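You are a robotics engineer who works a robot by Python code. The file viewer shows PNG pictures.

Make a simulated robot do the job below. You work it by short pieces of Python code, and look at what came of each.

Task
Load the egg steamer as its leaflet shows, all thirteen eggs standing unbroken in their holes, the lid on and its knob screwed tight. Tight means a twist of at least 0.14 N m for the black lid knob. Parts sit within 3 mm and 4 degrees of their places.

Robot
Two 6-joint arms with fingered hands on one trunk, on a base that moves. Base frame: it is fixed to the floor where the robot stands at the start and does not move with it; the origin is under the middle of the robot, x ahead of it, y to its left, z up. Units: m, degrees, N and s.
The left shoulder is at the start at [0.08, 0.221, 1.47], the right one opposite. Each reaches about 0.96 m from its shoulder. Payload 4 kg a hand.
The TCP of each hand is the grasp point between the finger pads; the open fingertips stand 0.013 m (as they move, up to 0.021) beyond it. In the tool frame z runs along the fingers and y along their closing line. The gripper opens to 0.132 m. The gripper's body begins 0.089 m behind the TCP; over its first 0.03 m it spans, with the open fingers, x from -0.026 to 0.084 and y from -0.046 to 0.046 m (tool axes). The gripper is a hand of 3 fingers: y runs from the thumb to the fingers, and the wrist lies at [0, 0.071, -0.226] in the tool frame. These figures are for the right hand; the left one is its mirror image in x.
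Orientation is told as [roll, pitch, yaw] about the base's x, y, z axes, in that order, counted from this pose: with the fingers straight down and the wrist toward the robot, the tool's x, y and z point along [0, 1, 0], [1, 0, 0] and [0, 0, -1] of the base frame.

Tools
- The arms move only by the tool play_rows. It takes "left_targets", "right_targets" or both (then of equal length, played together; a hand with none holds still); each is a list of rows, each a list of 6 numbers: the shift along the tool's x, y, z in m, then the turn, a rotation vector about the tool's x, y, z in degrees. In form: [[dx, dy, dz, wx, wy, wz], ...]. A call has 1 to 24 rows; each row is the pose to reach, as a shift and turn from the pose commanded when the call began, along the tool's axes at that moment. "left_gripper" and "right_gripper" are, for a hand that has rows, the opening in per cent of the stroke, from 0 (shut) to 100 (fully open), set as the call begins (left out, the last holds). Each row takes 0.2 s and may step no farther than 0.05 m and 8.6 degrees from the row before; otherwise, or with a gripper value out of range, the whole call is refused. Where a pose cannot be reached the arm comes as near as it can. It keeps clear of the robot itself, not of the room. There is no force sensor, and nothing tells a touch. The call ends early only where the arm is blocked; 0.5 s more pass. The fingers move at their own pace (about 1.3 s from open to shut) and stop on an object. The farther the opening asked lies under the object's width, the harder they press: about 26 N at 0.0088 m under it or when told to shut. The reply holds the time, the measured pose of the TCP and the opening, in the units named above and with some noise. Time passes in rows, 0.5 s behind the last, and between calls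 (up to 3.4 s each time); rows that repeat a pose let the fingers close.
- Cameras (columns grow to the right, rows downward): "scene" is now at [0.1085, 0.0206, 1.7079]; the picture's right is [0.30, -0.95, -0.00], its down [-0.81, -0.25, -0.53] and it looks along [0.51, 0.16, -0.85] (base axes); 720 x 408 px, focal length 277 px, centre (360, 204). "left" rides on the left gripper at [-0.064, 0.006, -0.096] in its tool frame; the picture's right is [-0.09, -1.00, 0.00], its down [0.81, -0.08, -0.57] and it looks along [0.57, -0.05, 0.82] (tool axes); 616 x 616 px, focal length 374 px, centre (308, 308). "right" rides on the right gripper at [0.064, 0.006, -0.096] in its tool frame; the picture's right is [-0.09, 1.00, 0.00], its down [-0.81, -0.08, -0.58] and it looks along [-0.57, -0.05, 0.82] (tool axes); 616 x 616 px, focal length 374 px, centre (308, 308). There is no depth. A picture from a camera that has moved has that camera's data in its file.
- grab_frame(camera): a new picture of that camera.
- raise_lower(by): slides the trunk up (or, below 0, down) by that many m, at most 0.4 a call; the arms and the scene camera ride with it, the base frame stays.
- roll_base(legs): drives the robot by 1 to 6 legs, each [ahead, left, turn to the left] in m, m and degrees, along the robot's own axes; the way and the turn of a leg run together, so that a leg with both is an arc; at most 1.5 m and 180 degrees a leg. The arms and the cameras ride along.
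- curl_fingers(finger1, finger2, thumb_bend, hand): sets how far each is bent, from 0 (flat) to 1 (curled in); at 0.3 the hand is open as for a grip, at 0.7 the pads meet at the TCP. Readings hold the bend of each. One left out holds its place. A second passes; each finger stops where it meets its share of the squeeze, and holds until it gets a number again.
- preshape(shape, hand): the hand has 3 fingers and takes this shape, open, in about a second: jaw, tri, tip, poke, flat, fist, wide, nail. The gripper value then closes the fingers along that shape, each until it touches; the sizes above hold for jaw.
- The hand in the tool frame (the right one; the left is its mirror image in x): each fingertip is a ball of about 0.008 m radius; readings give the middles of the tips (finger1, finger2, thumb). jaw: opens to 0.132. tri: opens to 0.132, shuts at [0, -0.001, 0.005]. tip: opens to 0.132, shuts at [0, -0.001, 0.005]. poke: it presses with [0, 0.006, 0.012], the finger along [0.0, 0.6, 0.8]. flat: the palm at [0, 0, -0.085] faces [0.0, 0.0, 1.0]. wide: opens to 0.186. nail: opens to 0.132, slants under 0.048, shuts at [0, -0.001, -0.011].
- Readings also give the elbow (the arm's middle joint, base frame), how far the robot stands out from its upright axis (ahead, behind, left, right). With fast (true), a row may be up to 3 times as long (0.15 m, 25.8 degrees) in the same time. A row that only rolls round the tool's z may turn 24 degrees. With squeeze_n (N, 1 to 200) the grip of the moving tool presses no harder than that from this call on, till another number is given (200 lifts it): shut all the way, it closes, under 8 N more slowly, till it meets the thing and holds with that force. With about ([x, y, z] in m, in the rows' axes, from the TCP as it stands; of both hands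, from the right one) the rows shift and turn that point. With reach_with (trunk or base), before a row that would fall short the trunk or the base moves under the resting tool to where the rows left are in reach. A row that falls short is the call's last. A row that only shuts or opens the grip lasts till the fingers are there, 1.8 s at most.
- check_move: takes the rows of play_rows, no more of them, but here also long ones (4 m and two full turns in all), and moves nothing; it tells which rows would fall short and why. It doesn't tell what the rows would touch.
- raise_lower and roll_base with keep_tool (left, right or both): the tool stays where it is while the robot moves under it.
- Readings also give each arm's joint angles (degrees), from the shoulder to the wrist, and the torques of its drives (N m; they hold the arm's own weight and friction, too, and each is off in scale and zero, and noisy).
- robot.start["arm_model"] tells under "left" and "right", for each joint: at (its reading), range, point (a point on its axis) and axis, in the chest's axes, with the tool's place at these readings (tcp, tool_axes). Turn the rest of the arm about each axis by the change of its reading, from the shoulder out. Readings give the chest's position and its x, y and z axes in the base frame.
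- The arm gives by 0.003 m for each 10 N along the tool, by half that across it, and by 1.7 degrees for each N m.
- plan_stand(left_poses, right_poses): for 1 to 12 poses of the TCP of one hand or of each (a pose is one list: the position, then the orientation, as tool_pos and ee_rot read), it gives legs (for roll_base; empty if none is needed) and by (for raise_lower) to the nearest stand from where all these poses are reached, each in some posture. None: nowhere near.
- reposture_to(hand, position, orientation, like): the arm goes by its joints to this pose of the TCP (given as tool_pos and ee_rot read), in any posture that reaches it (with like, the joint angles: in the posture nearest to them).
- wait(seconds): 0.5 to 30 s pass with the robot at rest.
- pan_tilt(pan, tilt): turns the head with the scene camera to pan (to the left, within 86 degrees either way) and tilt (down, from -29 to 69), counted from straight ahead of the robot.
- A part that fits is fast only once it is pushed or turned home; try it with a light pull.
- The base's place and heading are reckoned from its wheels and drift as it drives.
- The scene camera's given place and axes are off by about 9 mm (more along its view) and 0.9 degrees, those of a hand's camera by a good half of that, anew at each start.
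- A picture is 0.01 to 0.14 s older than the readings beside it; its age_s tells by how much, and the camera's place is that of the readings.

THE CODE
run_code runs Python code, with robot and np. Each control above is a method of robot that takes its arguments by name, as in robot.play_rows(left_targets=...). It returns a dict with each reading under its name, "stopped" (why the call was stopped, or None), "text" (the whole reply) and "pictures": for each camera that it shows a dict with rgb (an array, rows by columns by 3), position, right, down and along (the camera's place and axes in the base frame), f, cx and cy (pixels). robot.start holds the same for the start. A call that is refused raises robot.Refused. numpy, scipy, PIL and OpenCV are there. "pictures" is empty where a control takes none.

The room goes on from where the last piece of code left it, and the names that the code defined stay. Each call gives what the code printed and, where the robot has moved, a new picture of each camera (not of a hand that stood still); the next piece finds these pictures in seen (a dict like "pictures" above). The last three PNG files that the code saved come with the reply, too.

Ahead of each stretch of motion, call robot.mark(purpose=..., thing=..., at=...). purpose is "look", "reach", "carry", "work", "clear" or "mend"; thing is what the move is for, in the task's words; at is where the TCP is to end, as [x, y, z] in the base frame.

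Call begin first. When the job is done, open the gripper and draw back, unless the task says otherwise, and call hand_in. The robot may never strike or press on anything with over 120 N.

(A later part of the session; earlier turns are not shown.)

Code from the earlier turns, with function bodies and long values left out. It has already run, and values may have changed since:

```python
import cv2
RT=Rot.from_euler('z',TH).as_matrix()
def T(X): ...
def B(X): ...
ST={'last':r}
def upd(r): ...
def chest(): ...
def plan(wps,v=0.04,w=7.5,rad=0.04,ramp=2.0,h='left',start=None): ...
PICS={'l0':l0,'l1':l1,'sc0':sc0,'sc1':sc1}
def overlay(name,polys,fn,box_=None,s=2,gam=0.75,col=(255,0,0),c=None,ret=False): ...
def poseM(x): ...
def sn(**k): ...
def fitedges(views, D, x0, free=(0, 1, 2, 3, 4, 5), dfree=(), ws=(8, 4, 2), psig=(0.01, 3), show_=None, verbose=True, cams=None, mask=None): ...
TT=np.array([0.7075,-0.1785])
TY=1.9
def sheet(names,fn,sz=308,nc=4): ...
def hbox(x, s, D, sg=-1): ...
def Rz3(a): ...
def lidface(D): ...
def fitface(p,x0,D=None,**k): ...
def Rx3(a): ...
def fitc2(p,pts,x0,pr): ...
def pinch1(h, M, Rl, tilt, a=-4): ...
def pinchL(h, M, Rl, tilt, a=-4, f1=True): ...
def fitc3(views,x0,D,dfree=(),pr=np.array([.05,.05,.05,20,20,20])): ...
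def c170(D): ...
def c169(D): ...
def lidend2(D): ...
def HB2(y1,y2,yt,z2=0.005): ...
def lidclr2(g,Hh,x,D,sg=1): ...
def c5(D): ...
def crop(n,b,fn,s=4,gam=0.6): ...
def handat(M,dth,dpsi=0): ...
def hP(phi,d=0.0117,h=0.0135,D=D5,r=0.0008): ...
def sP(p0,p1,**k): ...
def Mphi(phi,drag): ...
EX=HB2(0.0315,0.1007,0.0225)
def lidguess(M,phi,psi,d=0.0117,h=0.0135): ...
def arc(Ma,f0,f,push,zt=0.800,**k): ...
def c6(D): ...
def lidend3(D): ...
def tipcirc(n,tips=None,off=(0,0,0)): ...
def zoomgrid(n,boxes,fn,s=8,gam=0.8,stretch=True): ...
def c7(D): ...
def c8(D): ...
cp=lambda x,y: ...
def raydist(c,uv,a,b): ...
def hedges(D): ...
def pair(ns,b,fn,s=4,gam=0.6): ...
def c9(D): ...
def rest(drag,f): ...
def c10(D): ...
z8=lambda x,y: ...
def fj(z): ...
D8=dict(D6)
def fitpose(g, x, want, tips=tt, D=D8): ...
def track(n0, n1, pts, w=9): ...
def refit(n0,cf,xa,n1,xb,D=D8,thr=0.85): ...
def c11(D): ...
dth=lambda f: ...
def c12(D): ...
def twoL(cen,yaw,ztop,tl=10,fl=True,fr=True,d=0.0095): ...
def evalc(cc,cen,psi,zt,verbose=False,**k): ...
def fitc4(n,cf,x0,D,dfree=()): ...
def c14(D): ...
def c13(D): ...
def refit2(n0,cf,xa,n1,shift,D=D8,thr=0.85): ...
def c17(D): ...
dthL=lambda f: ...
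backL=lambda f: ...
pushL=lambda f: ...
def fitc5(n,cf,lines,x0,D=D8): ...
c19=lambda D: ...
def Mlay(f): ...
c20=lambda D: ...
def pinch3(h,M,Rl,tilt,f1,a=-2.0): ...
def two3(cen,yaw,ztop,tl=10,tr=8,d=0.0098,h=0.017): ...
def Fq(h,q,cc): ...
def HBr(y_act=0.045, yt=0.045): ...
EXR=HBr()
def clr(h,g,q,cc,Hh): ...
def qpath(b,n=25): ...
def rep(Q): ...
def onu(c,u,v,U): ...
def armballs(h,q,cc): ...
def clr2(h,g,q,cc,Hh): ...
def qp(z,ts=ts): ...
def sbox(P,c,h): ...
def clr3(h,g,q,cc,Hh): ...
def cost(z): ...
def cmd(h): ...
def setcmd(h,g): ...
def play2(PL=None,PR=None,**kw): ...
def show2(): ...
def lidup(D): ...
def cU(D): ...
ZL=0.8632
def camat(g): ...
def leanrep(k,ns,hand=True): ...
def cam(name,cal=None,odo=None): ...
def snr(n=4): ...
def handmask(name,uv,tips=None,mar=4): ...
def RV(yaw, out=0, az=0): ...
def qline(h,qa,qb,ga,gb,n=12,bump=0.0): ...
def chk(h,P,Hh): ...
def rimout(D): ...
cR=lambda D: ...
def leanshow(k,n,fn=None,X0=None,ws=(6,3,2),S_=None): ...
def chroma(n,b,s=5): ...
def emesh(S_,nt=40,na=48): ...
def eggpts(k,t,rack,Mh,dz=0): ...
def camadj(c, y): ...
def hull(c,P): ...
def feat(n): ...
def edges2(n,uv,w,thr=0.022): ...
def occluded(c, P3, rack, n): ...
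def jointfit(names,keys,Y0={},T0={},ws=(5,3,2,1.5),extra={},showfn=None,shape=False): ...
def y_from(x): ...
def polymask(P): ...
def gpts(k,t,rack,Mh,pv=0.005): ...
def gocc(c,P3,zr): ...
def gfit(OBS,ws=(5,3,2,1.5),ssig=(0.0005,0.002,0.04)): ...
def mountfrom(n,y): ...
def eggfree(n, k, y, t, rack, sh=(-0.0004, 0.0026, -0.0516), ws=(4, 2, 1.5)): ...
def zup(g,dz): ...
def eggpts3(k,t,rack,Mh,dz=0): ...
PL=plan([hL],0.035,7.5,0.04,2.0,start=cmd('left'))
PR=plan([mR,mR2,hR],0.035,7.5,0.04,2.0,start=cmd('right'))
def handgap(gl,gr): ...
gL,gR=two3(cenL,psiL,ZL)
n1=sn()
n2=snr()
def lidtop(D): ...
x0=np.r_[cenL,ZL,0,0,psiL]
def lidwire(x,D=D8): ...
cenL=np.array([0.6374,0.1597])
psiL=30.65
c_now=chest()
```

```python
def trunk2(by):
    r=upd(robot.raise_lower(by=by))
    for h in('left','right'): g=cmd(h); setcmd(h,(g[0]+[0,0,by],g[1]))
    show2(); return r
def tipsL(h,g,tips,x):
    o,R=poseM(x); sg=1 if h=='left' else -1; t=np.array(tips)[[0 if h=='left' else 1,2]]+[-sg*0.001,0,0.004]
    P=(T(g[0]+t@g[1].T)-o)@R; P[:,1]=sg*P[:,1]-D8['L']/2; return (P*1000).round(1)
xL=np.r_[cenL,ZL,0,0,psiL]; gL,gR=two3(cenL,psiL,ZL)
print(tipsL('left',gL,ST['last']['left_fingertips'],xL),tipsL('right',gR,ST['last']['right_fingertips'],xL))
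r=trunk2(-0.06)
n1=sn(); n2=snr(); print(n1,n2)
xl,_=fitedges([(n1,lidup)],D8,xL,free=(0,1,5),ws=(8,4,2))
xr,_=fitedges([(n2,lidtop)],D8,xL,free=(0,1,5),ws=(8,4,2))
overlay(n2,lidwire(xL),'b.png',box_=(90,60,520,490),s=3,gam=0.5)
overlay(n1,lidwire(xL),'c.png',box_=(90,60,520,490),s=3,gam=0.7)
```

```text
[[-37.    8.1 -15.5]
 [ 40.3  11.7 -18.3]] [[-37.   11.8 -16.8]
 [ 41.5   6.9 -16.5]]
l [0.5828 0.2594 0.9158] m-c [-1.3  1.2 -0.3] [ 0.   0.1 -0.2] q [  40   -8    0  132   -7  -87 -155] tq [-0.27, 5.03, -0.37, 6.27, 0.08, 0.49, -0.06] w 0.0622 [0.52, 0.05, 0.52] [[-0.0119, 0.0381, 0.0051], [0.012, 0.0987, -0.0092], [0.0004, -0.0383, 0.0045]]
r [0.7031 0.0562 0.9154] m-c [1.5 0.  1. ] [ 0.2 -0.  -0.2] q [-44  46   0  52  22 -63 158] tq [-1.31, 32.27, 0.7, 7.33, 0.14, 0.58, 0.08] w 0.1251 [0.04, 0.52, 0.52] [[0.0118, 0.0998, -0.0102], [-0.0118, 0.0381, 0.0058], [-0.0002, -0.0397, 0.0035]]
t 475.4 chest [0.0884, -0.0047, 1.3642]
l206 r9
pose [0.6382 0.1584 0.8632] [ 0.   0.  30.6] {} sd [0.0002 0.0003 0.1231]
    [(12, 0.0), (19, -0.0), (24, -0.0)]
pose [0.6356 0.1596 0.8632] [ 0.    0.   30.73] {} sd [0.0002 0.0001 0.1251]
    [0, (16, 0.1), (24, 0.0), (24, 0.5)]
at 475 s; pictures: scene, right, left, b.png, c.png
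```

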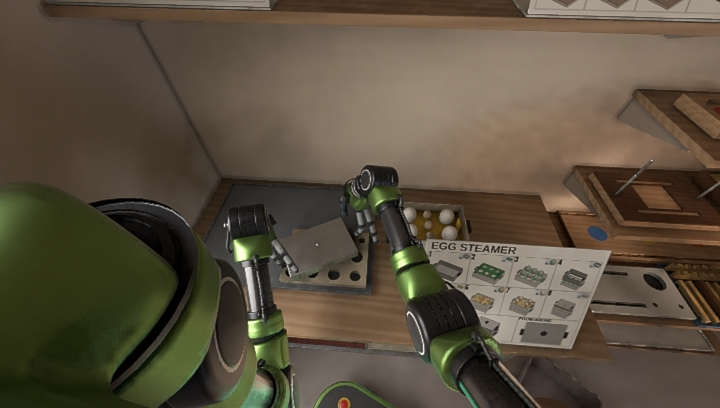

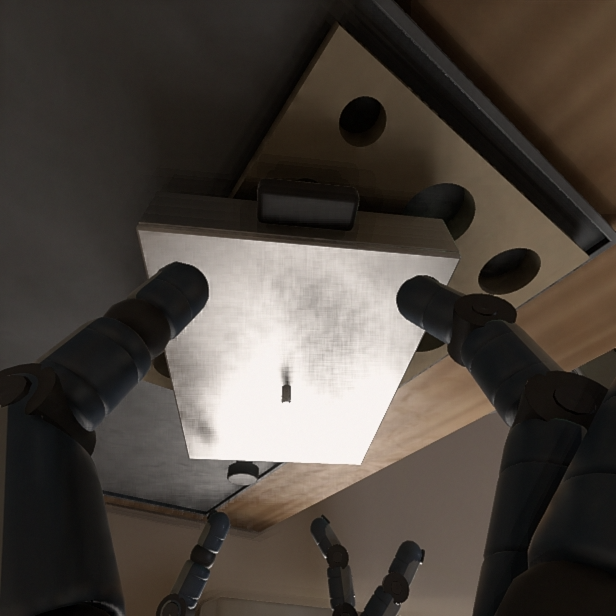

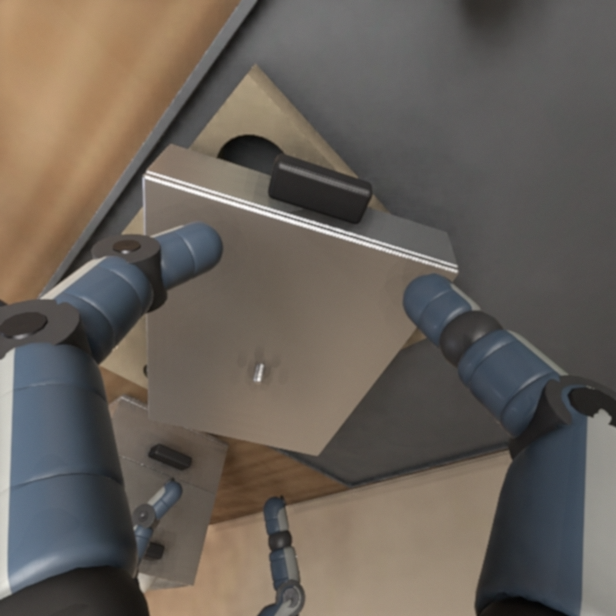

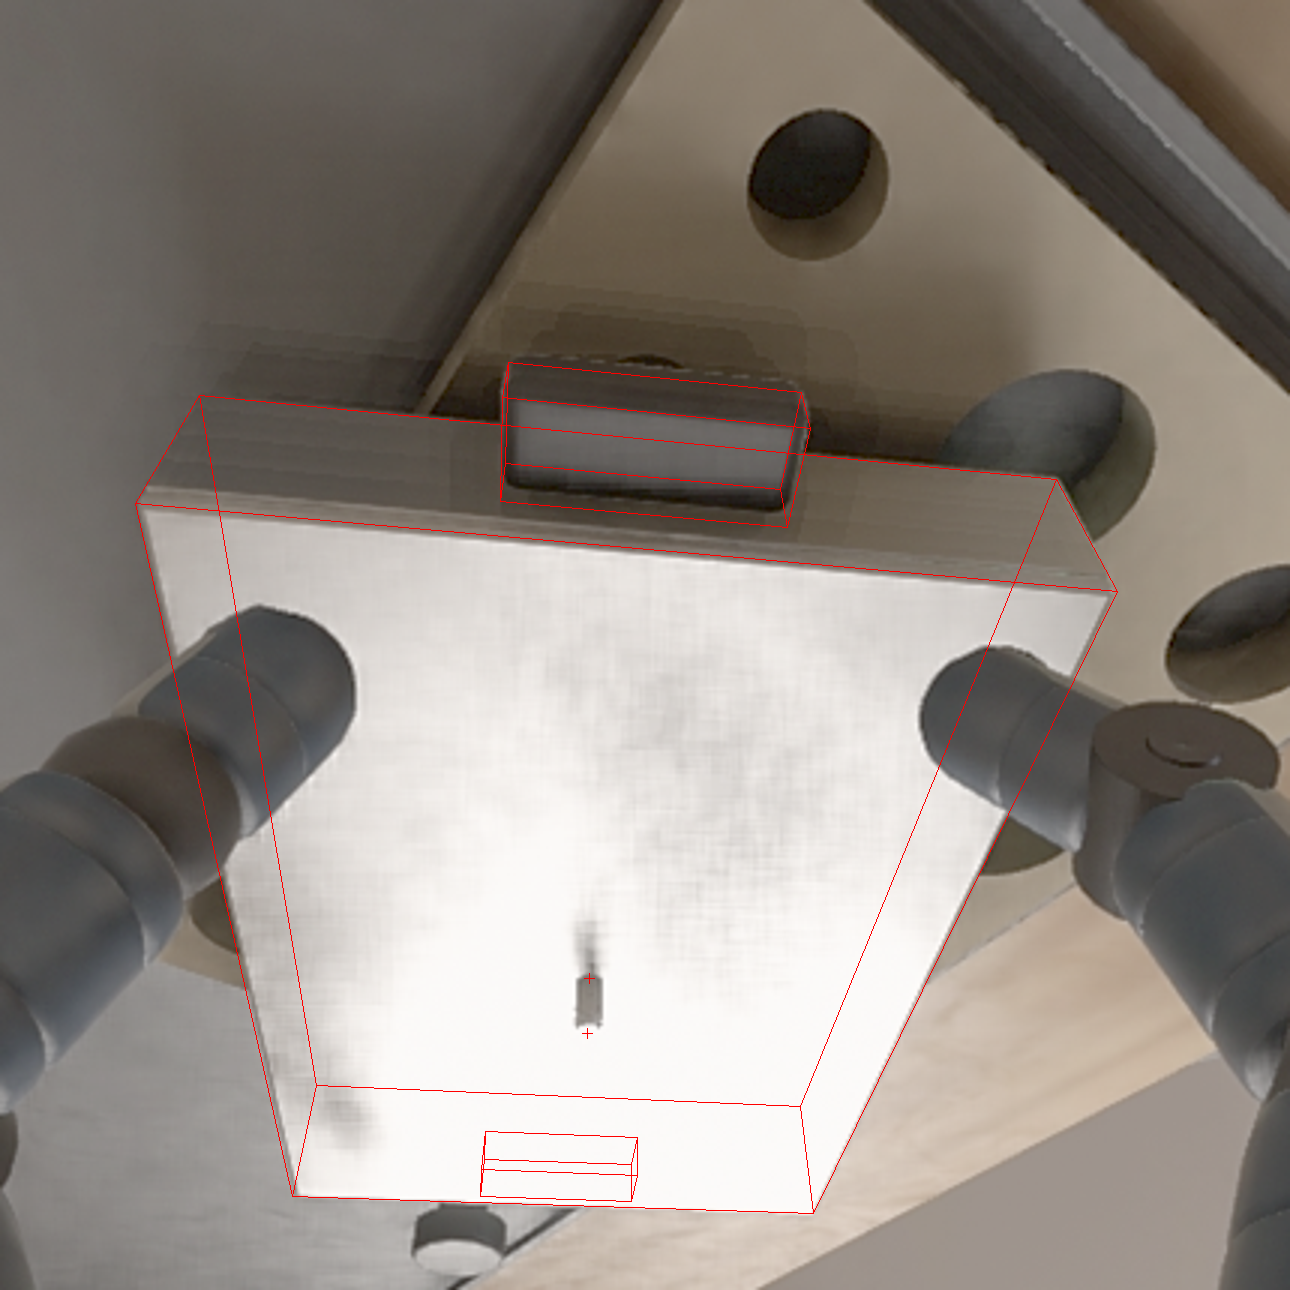

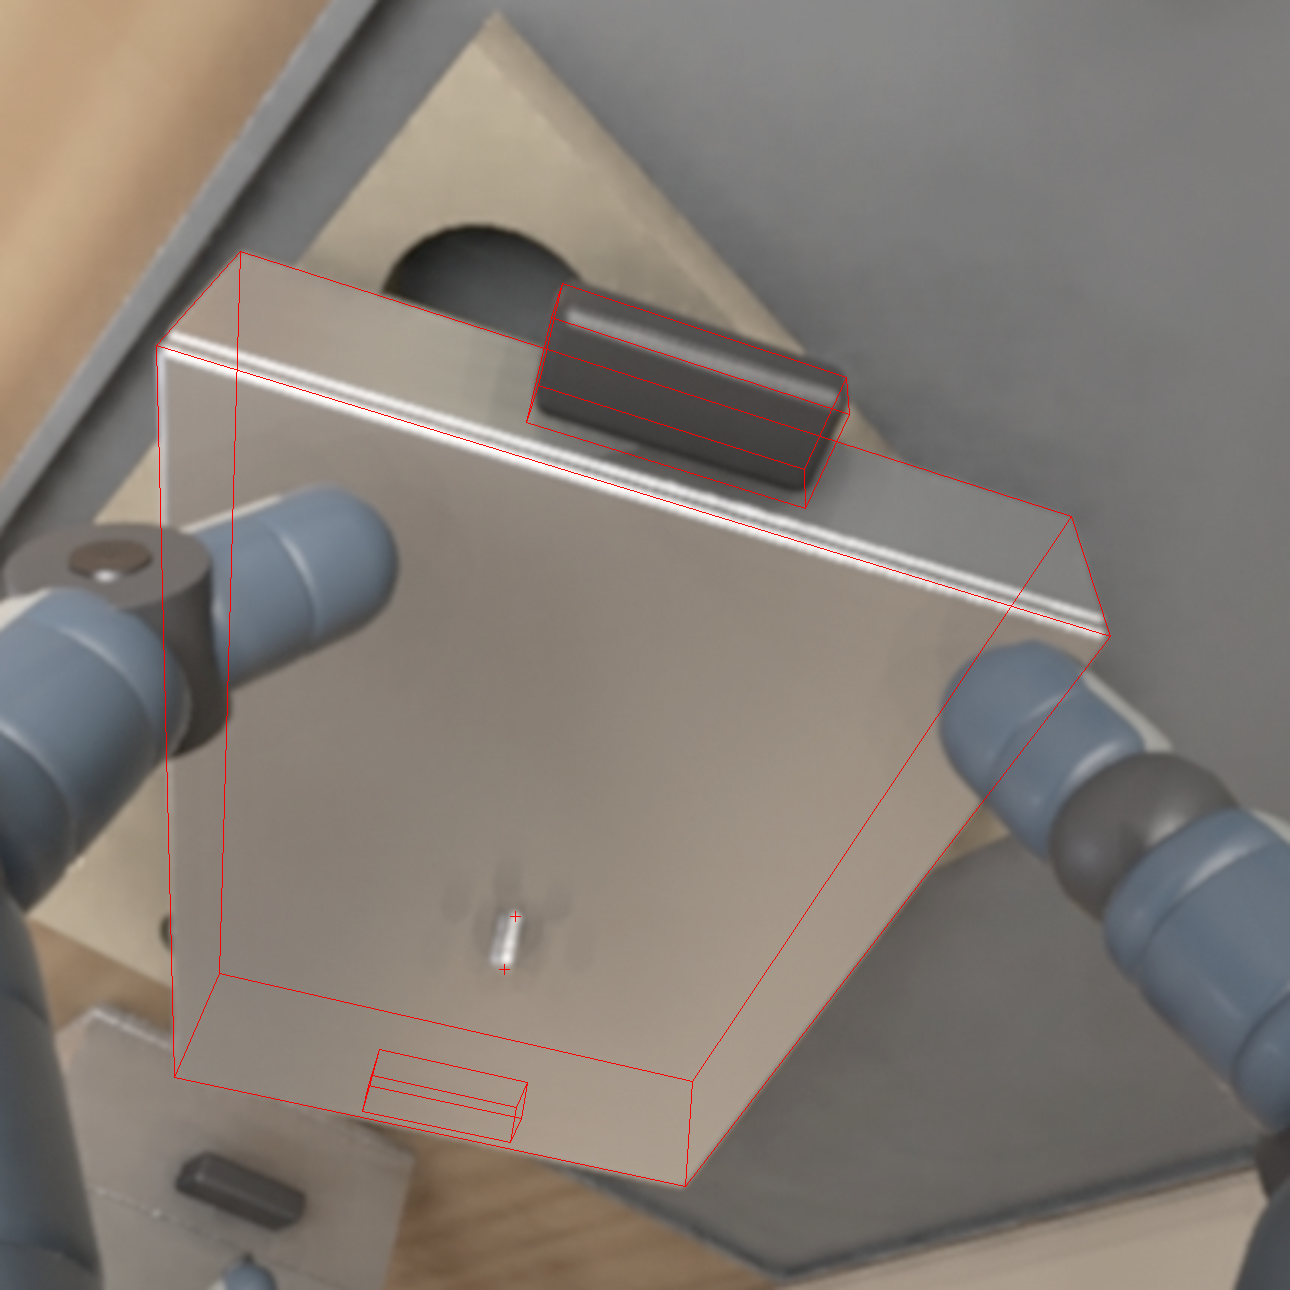

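```python
cenL=np.array([0.6372,0.1593]); xL=np.r_[cenL,ZL,0,0,psiL]
a_=two3(cenL,psiL,ZL+0.025,d=0.0145); b_=two3(cenL,psiL,ZL,d=0.0107)
PL=plan([a_[0],b_[0]],0.012,7.5,0.015,2.0,start=cmd('left')); PR=plan([a_[1],b_[1]],0.012,7.5,0.015,2.0,start=cmd('right'))
cc=chest(); chk('left',PL,EX); chk('right',PR,EXR)
r=play2(PL,PR)
n1=sn(free=False); n2=snr(); print(n1,n2)
def lidnear(sg):
    def f(D):
        w,l,H=D['W']/2,D['L']/2,D['H']
        return lidtop(D)[:2]+[((-w,-sg*l,0),(w,-sg*l,0),(0,-sg,0),0),((-w,sg*l,-H),(w,sg*l,-H),(0,sg,0),0)]
    return f
for h,n in(('left',n1),('right',n2)): print(h,tipsL(h,PICS[n]['tool'],PICS[n]['tips'],xL).tolist())
def tc(n): 
    sg=1 if n[0]=='l' else -1; tp=np.array(PICS[n]['tips']); return tipcirc(n,tips=tp[[0,0,2]] if sg==1 else tp[[1,1,2]],off=np.array([-sg*0.001,0,0.004]))
overlay(n2,lidwire(xL)+tc(n2),'b.png',box_=(20,150,600,580),s=2.4,gam=0.45)
overlay(n1,lidwire(xL)+tc(n1),'c.png',box_=(20,150,600,580),s=2.4,gam=0.7)
```

```text
left rows 8 err 0.0 clear (leaflet, steamer, top shelf, side shelves) [0.317 0.258 0.281 0.849] at [7 7 0 7] qmin [  39.  -12.    0.  125.   -8.  -87. -154.] qmax [  40.   -8.    0.  132.   -8.  -77. -152.]
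right rows 8 err 0.0 clear (leaflet, steamer, top shelf, side shelves) [0.039 0.02  0.233 0.538] at [7 5 0 4] qmin [-43.  46.   0.  40.  22. -63. 152.] qmax [-43.  47.   0.  52.  25. -54. 158.]
l [0.5815 0.2593 0.8547] m-c [-1.1  1.6 -1.4] [-0.1  0.3 -0. ] q [  40  -12    0  125   -7  -76 -153] tq [-0.21, 4.16, -0.26, 6.34, 0.05, 0.48, 0.02] w 0.0622 [0.52, 0.05, 0.52] [[-0.0119, 0.0381, 0.0051], [0.012, 0.0987, -0.0092], [0.0004, -0.0383, 0.0045]]
r [0.7036 0.055  0.8539] m-c [ 1.2  0.1 -0.5] [ 0.2 -0.  -0.4] q [-43  47   0  40  25 -53 153] tq [-1.35, 31.1, 0.78, 6.85, 0.19, 0.56, 0.06] w 0.1251 [0.04, 0.52, 0.52] [[0.0118, 0.0998, -0.0102], [-0.0118, 0.0381, 0.0058], [-0.0002, -0.0397, 0.0035]]
t 477.3 chest [0.0886, -0.0047, 1.3642]
l207 r10
left [[-37.1, 11.9, -16.8], [40.2, 15.3, -20.0]]
right [[-35.1, 12.4, -16.7], [43.5, 8.0, -16.3]]
at 477 s; pictures: scene, right, left, b.png, c.png
```

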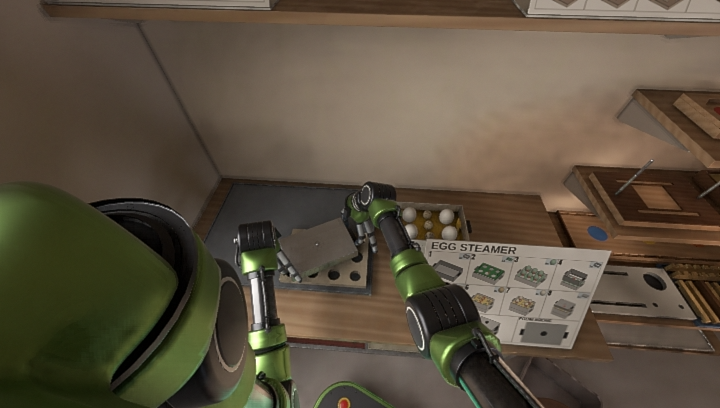

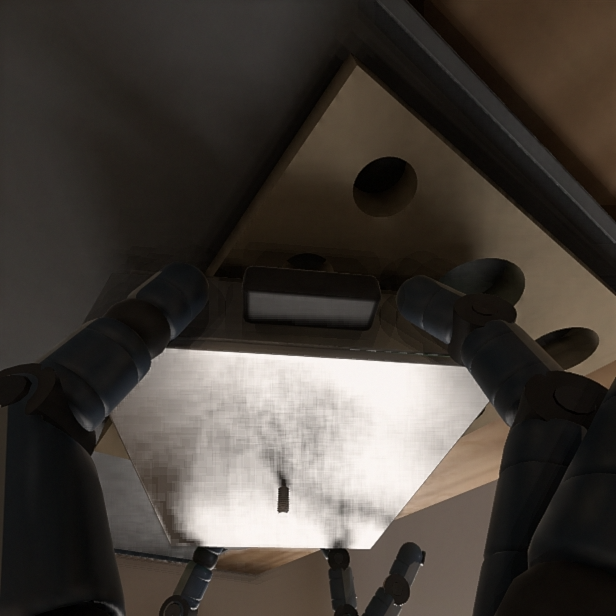

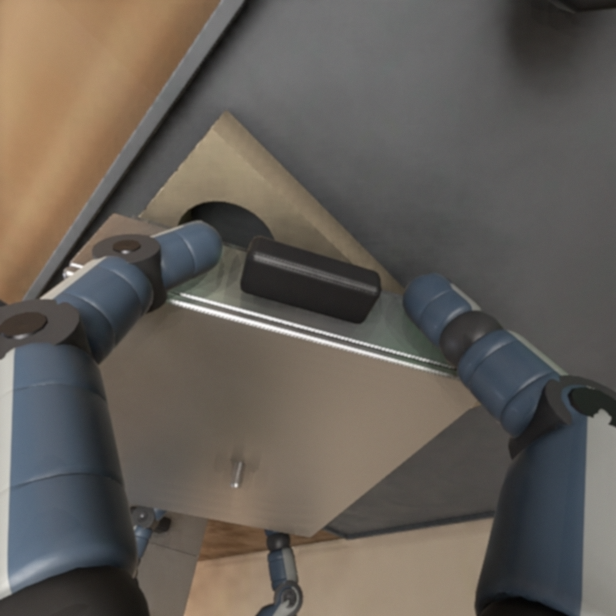

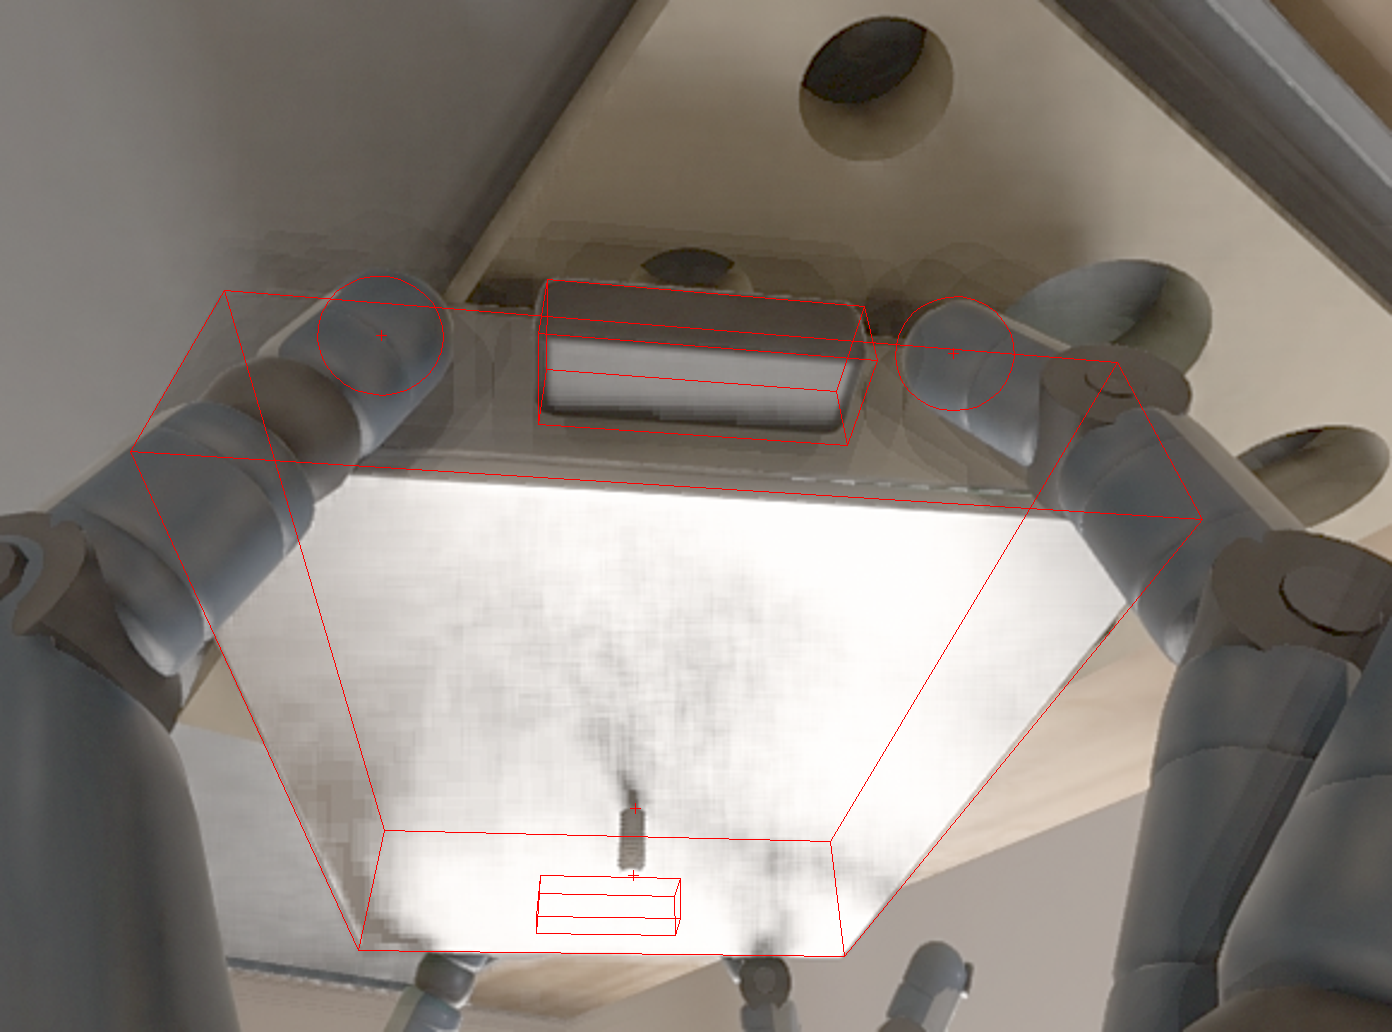

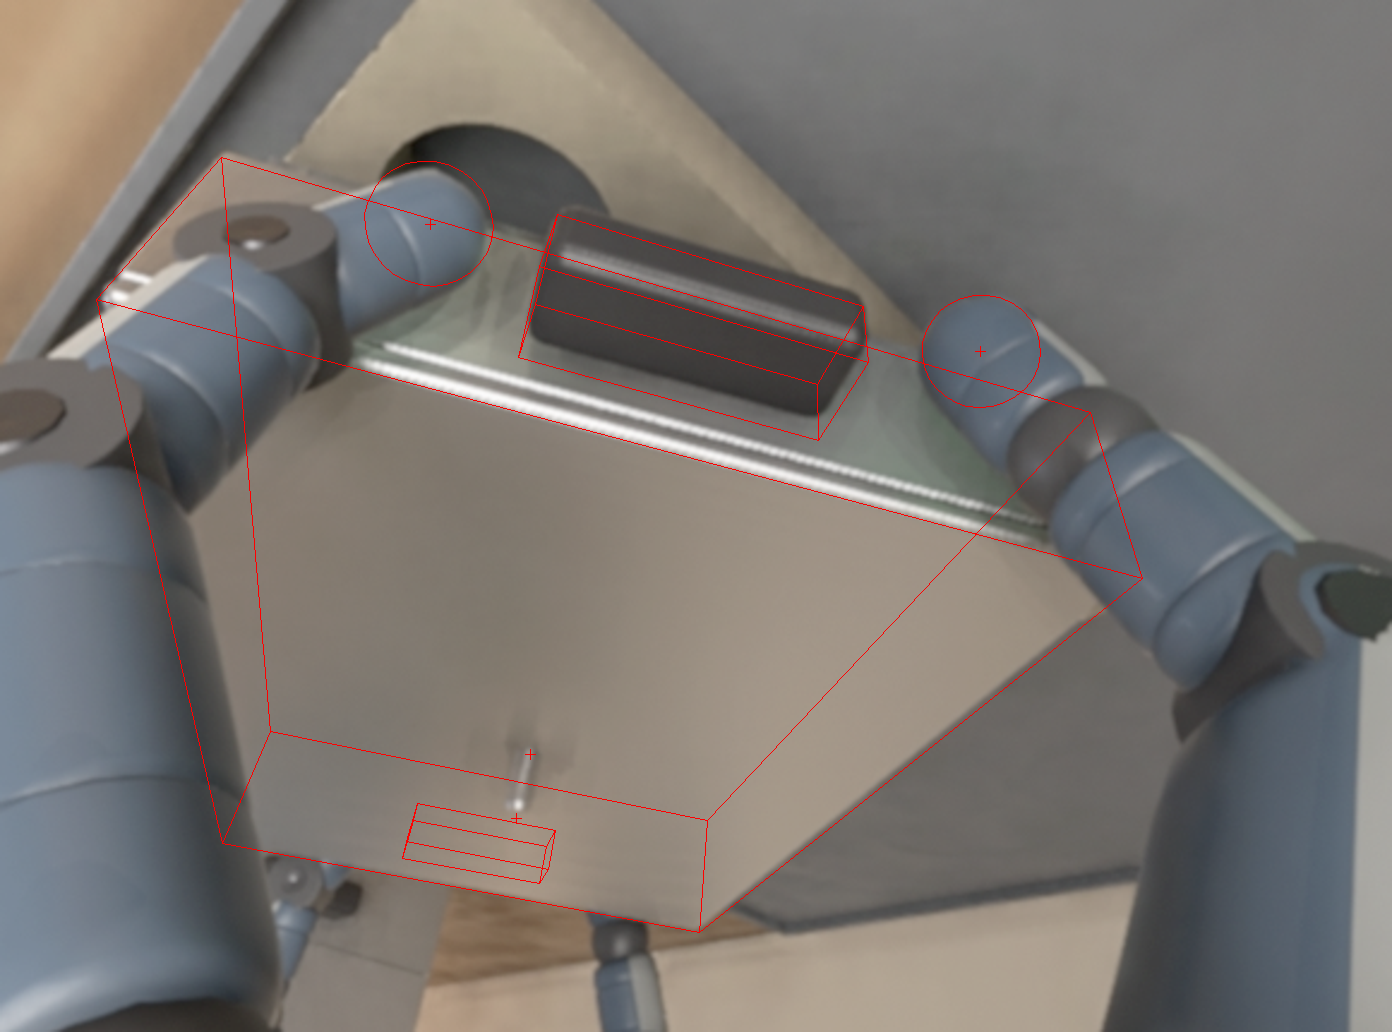

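```python
RL=Rz3(psiL)
def shiftc(h,d): g=cmd(h); return (g[0]+B(d),g[1])
PL=[shiftc('left',RL@[0,-0.002,0.0006]),shiftc('left',RL@[0,-0.003,0.001])]; PR=[shiftc('right',RL@[-0.001,0.0005,0]),shiftc('right',RL@[-0.0014,0.0008,0])]
r=play2(PL,PR)
n1=sn(free=False); n2=snr(); print(n1,n2)
for h,n in(('left',n1),('right',n2)): print(h,tipsL(h,PICS[n]['tool'],PICS[n]['tips'],xL).tolist())
overlay(n2,lidwire(xL)+tc(n2),'b.png',box_=(100,200,500,400),s=3.4,gam=0.45)
overlay(n1,lidwire(xL)+tc(n1),'c.png',box_=(100,180,500,400),s=3.4,gam=0.7)
```

```text
l [0.5831 0.2583 0.8566] m-c [-1.1  3.1 -0.5] [-0.1  0.3 -0. ] q [  40  -12    0  125   -8  -76 -153] tq [-1.0, 5.3, -0.52, 6.35, 0.23, 0.45, 0.02] w 0.0625 [0.52, 0.05, 0.52] [[-0.0119, 0.0381, 0.0051], [0.012, 0.0987, -0.0092], [0.0004, -0.0383, 0.0045]]
r [0.7031 0.0548 0.8541] m-c [ 2.3  0.  -0.3] [ 0.2 -0.  -0.2] q [-43  47   0  40  25 -53 153] tq [-2.29, 31.28, 0.51, 6.71, 0.47, -0.07, 0.16] w 0.1247 [0.04, 0.52, 0.52] [[0.0118, 0.0998, -0.0102], [-0.0118, 0.0381, 0.0058], [-0.0002, -0.0397, 0.0035]]
t 478.2 chest [0.0887, -0.0048, 1.3642]
l208 r11
left [[-35.8, 9.6, -15.3], [41.5, 13.0, -18.3]]
right [[-37.3, 12.4, -16.5], [41.3, 7.6, -16.1]]
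at 478 s; pictures: scene, b.png, c.png
```

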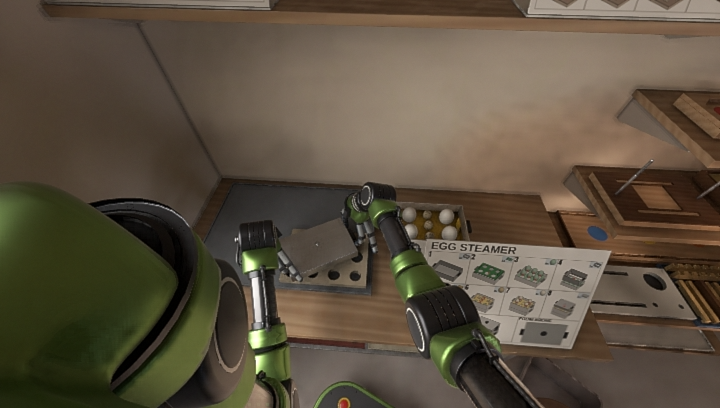

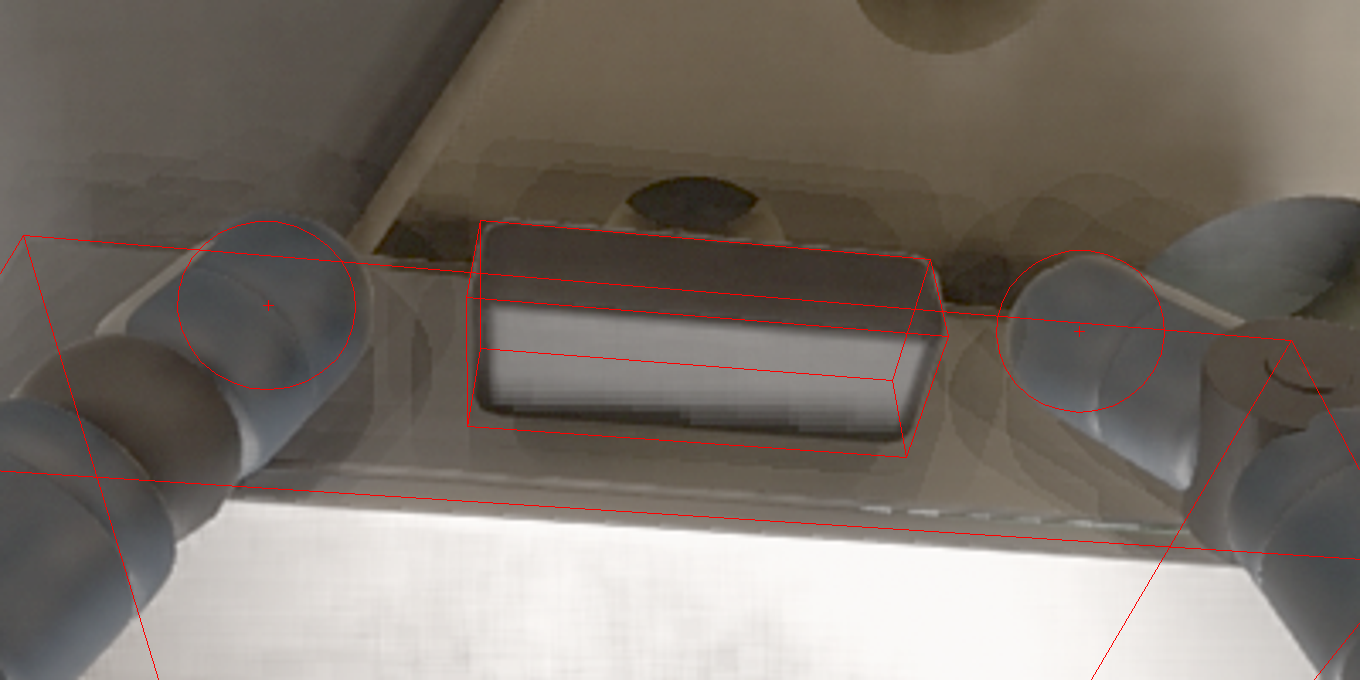

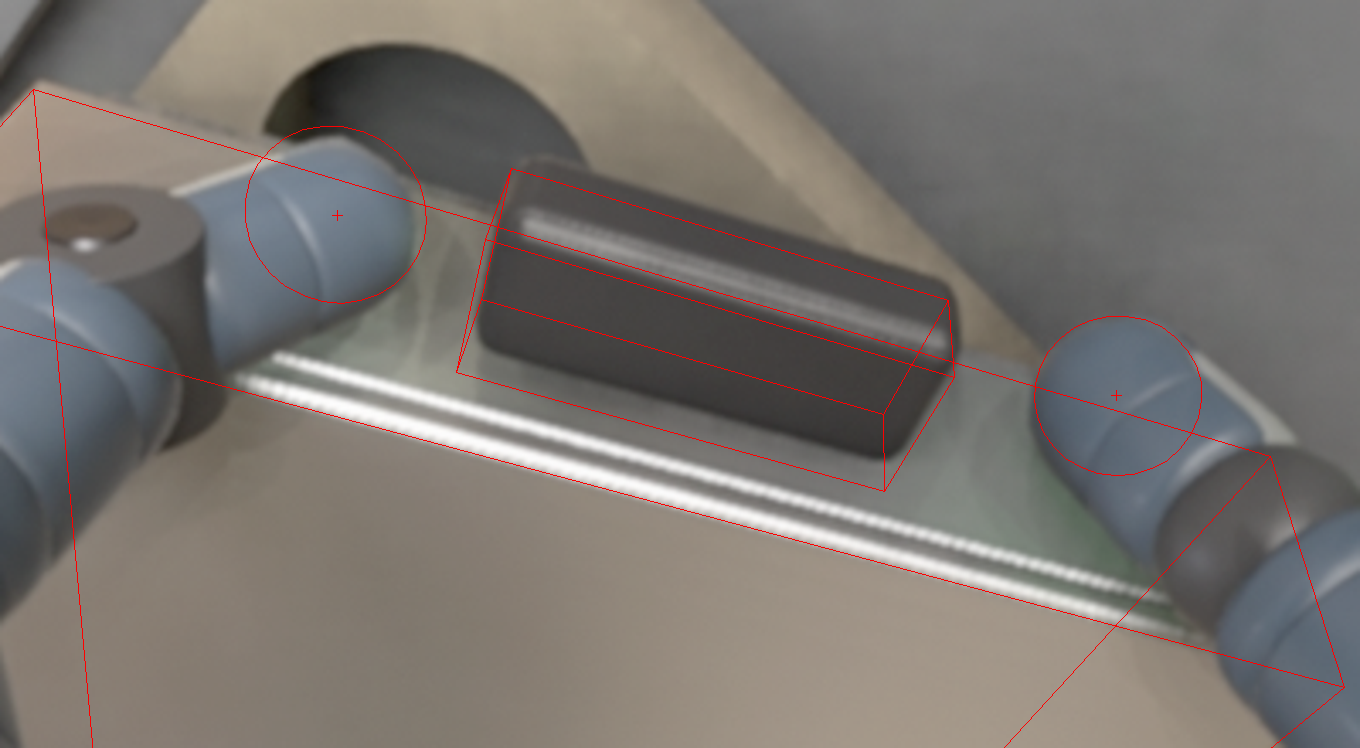

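```python
r=upd(robot.curl_fingers(finger1=0.62,thumb_bend=0.595,hand='left'))
r=upd(robot.curl_fingers(finger2=0.62,thumb_bend=0.595,hand='right')); show2()
n1=sn(free=False); n2=snr(); print(n1,n2)
for h,n in(('left',n1),('right',n2)): print(h,tipsL(h,PICS[n]['tool'],PICS[n]['tips'],xL).tolist())
overlay(n2,lidwire(xL)+tc(n2),'b.png',box_=(100,200,500,400),s=3.4,gam=0.45)
overlay(n1,lidwire(xL)+tc(n1),'c.png',box_=(100,180,500,400),s=3.4,gam=0.7)
```

```text
l [0.5835 0.2584 0.8572] m-c [-0.6  3.3  0.1] [-0.1  0.2 -0. ] q [  40  -12    0  125   -8  -76 -153] tq [-0.8, 4.71, -0.28, 6.35, 0.18, 0.32, 0.03] w 0.0423 [0.57, 0.05, 0.6] [[-0.0117, 0.03, 0.0061], [0.012, 0.0987, -0.0092], [-0.0001, -0.0263, 0.0047]]
r [0.7018 0.0557 0.8534] m-c [ 1.   0.9 -1. ] [0.2 0.1 0.1] q [-43  47   0  40  25 -54 153] tq [-1.76, 31.79, 0.82, 6.98, 0.16, 0.83, 0.07] w 0.1144 [0.04, 0.58, 0.6] [[0.0118, 0.0998, -0.0102], [-0.0119, 0.0263, 0.0068], [0.0003, -0.0285, 0.0049]]
t 480.7 chest [0.0881, -0.0049, 1.3642]
l209 r12
left [[-28.3, 10.4, -15.8], [29.2, 10.6, -16.6]]
right [[-25.7, 9.5, -17.4], [30.5, 9.8, -17.6]]
at 481 s; pictures: scene, right, left, b.png, c.png
```

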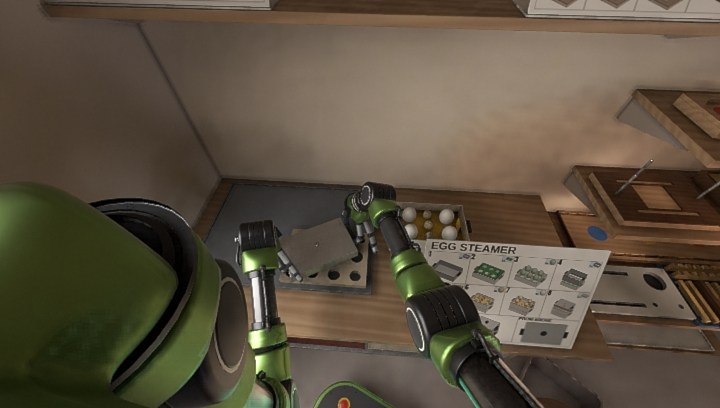

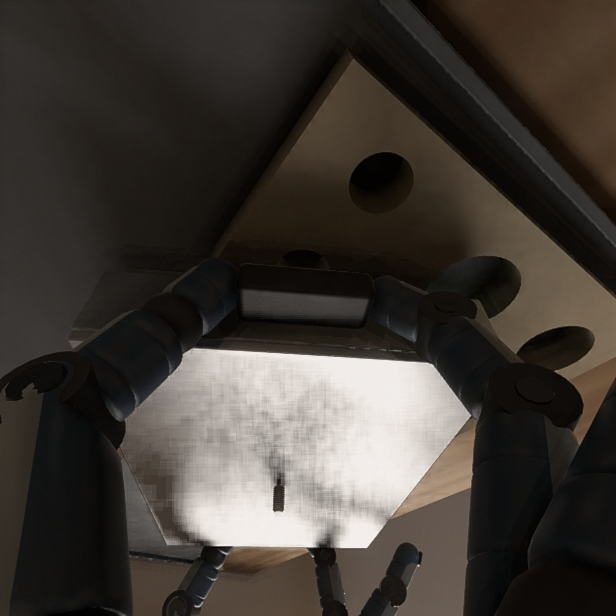

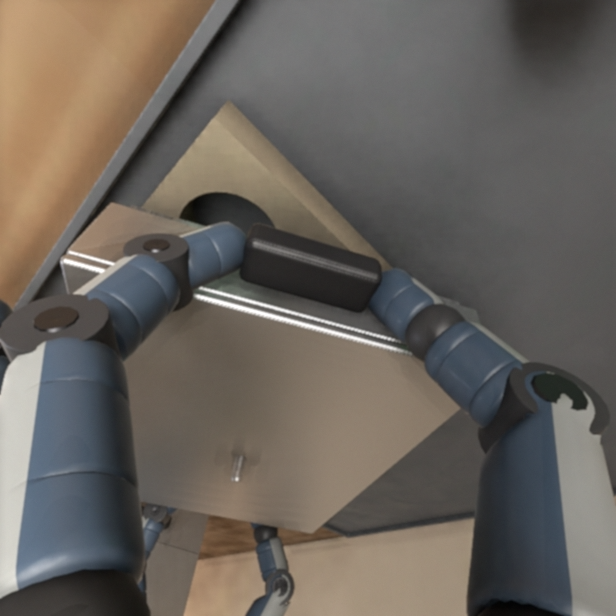

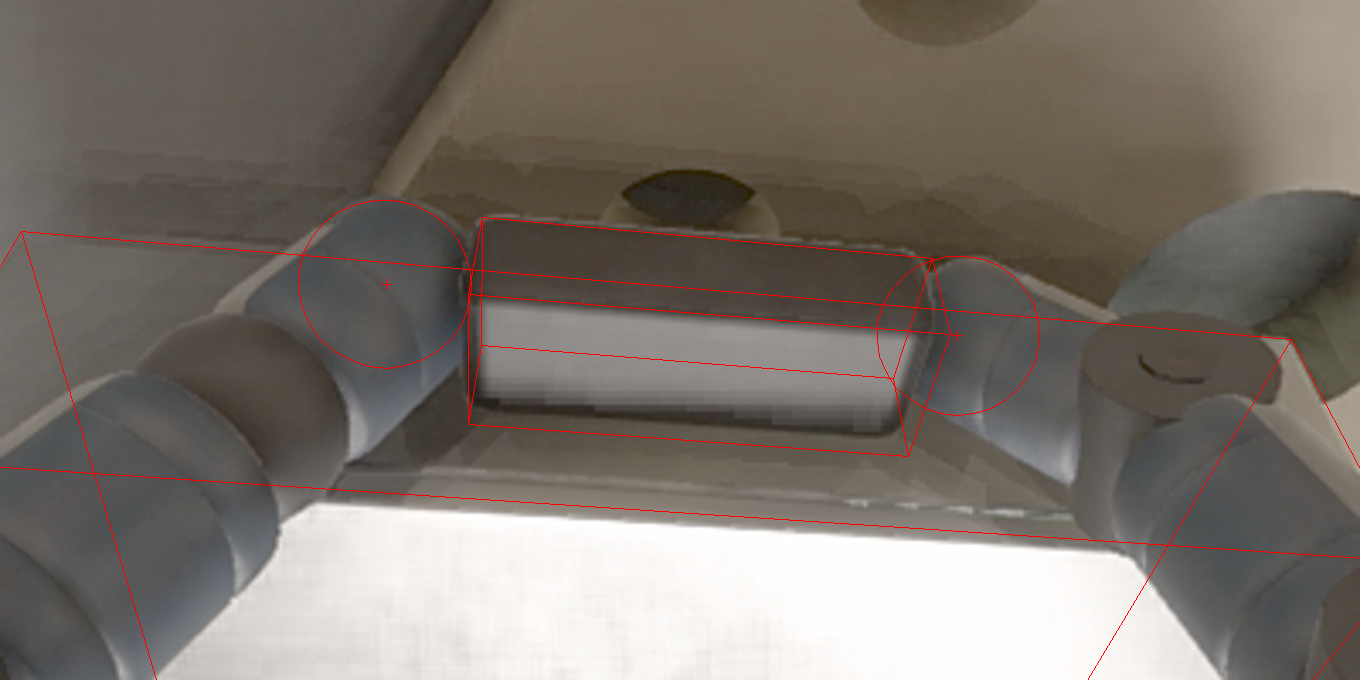

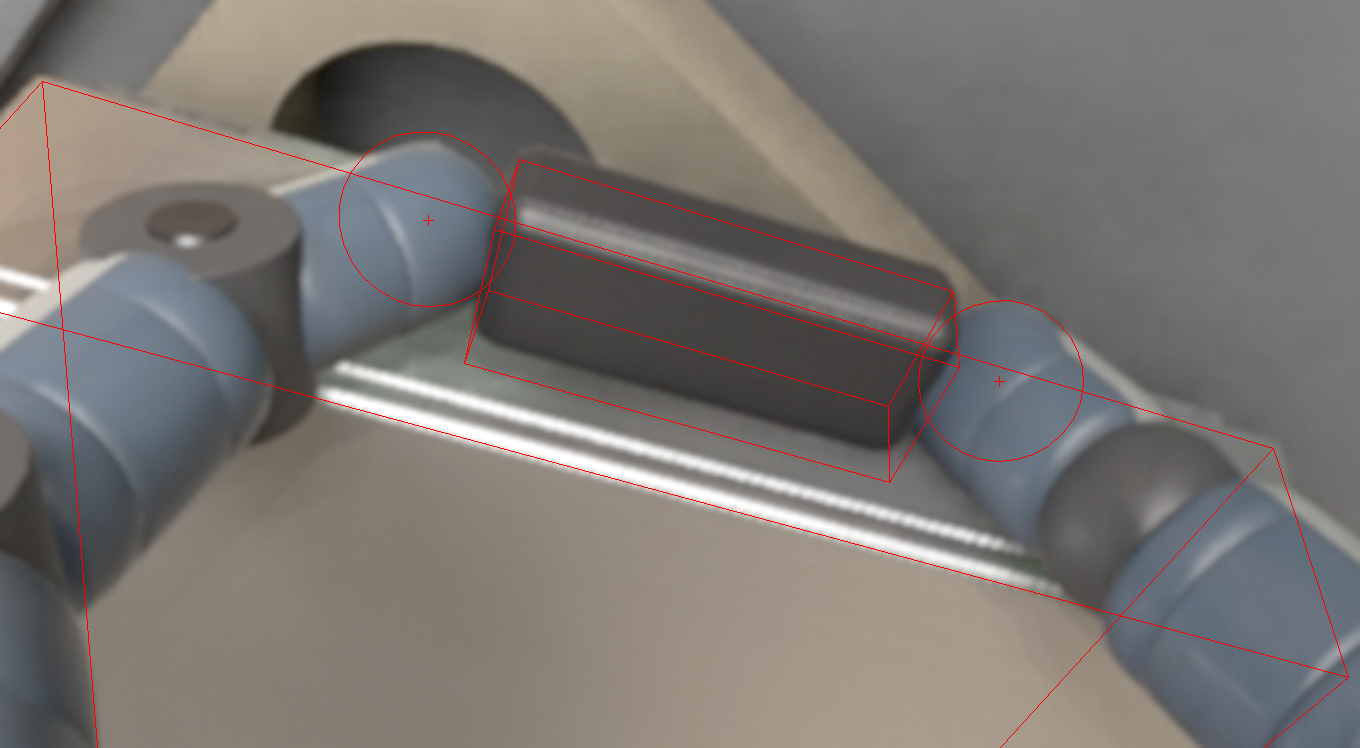

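```python
def lidrel(g,x): o,R=poseM(x); return (R.T@(T(g[0])-o),R.T@RT.T@g[1])
def lidabs(rel,x): o,R=poseM(x); return (B(o+R@rel[0]),RT@R@rel[1])
REL={h:lidrel(cmd(h),xL) for h in('left','right')}; GRAB=(n1,n2)
xS=np.r_[TT,0.974,0,0,TY]
robot.mark(purpose='carry',thing='lid',at=lidabs(REL['left'],xS)[0].tolist())
r=trunk2(0.07)
n1=sn(free=False); n2=snr(); print(n1,n2)
def slip(a,b,box_):
    A=cv2.cvtColor(PICS[a]['rgb'],cv2.COLOR_RGB2GRAY).astype(np.float32)[box_[1]:box_[3],box_[0]:box_[2]]; B_=cv2.cvtColor(PICS[b]['rgb'],cv2.COLOR_RGB2GRAY).astype(np.float32)[box_[1]:box_[3],box_[0]:box_[2]]
    Wm=np.eye(2,3,dtype=np.float32)
    try: c_,Wm=cv2.findTransformECC(A,B_,Wm,cv2.MOTION_TRANSLATION,(3,100,1e-5)); return Wm[:,2].round(2),round(c_,3)
    except Exception as e: return 'fail'
print('handle L',slip(GRAB[0],n1,(255,255,365,345)),'stud L',slip(GRAB[0],n1,(222,445,252,490)),'handle R',slip(GRAB[1],n2,(255,278,360,360)),'stud R',slip(GRAB[1],n2,(265,480,295,520)))
sheet([GRAB[0],n1,GRAB[1],n2],'a.png',sz=616,nc=2)
```

```text
l [0.5832 0.258  0.9266] m-c [-1.   2.8 -0.5] [-0.1  0.2 -0. ] q [  40  -12    0  125   -8  -77 -153] tq [-1.26, 5.07, -0.56, 7.73, 0.45, 0.43, 0.1] w 0.0423 [0.56, 0.05, 0.61] [[-0.0117, 0.03, 0.0061], [0.012, 0.0987, -0.0092], [-0.0001, -0.0263, 0.0047]]
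r [0.7017 0.0565 0.9243] m-c [ 0.9  1.7 -0.1] [0.2 0.1 0.1] q [-43  47   0  41  25 -54 153] tq [-2.03, 32.79, 0.6, 8.18, 0.47, 0.4, 0.25] w 0.1147 [0.04, 0.58, 0.6] [[0.0118, 0.0998, -0.0102], [-0.0119, 0.0263, 0.0068], [0.0003, -0.0285, 0.0049]]
t 482.1 chest [0.0892, -0.0053, 1.4314]
l210 r13
handle L (array([ 1.48, -0.94], dtype=float32), 0.996) stud L (array([ 0.06, -0.9 ], dtype=float32), 0.958) handle R (array([10.3, -1.2], dtype=float32), 0.994) stud R (array([ 0.44, -1.07], dtype=float32), 0.954)
at 482 s; pictures: scene, right, left, a.png
```

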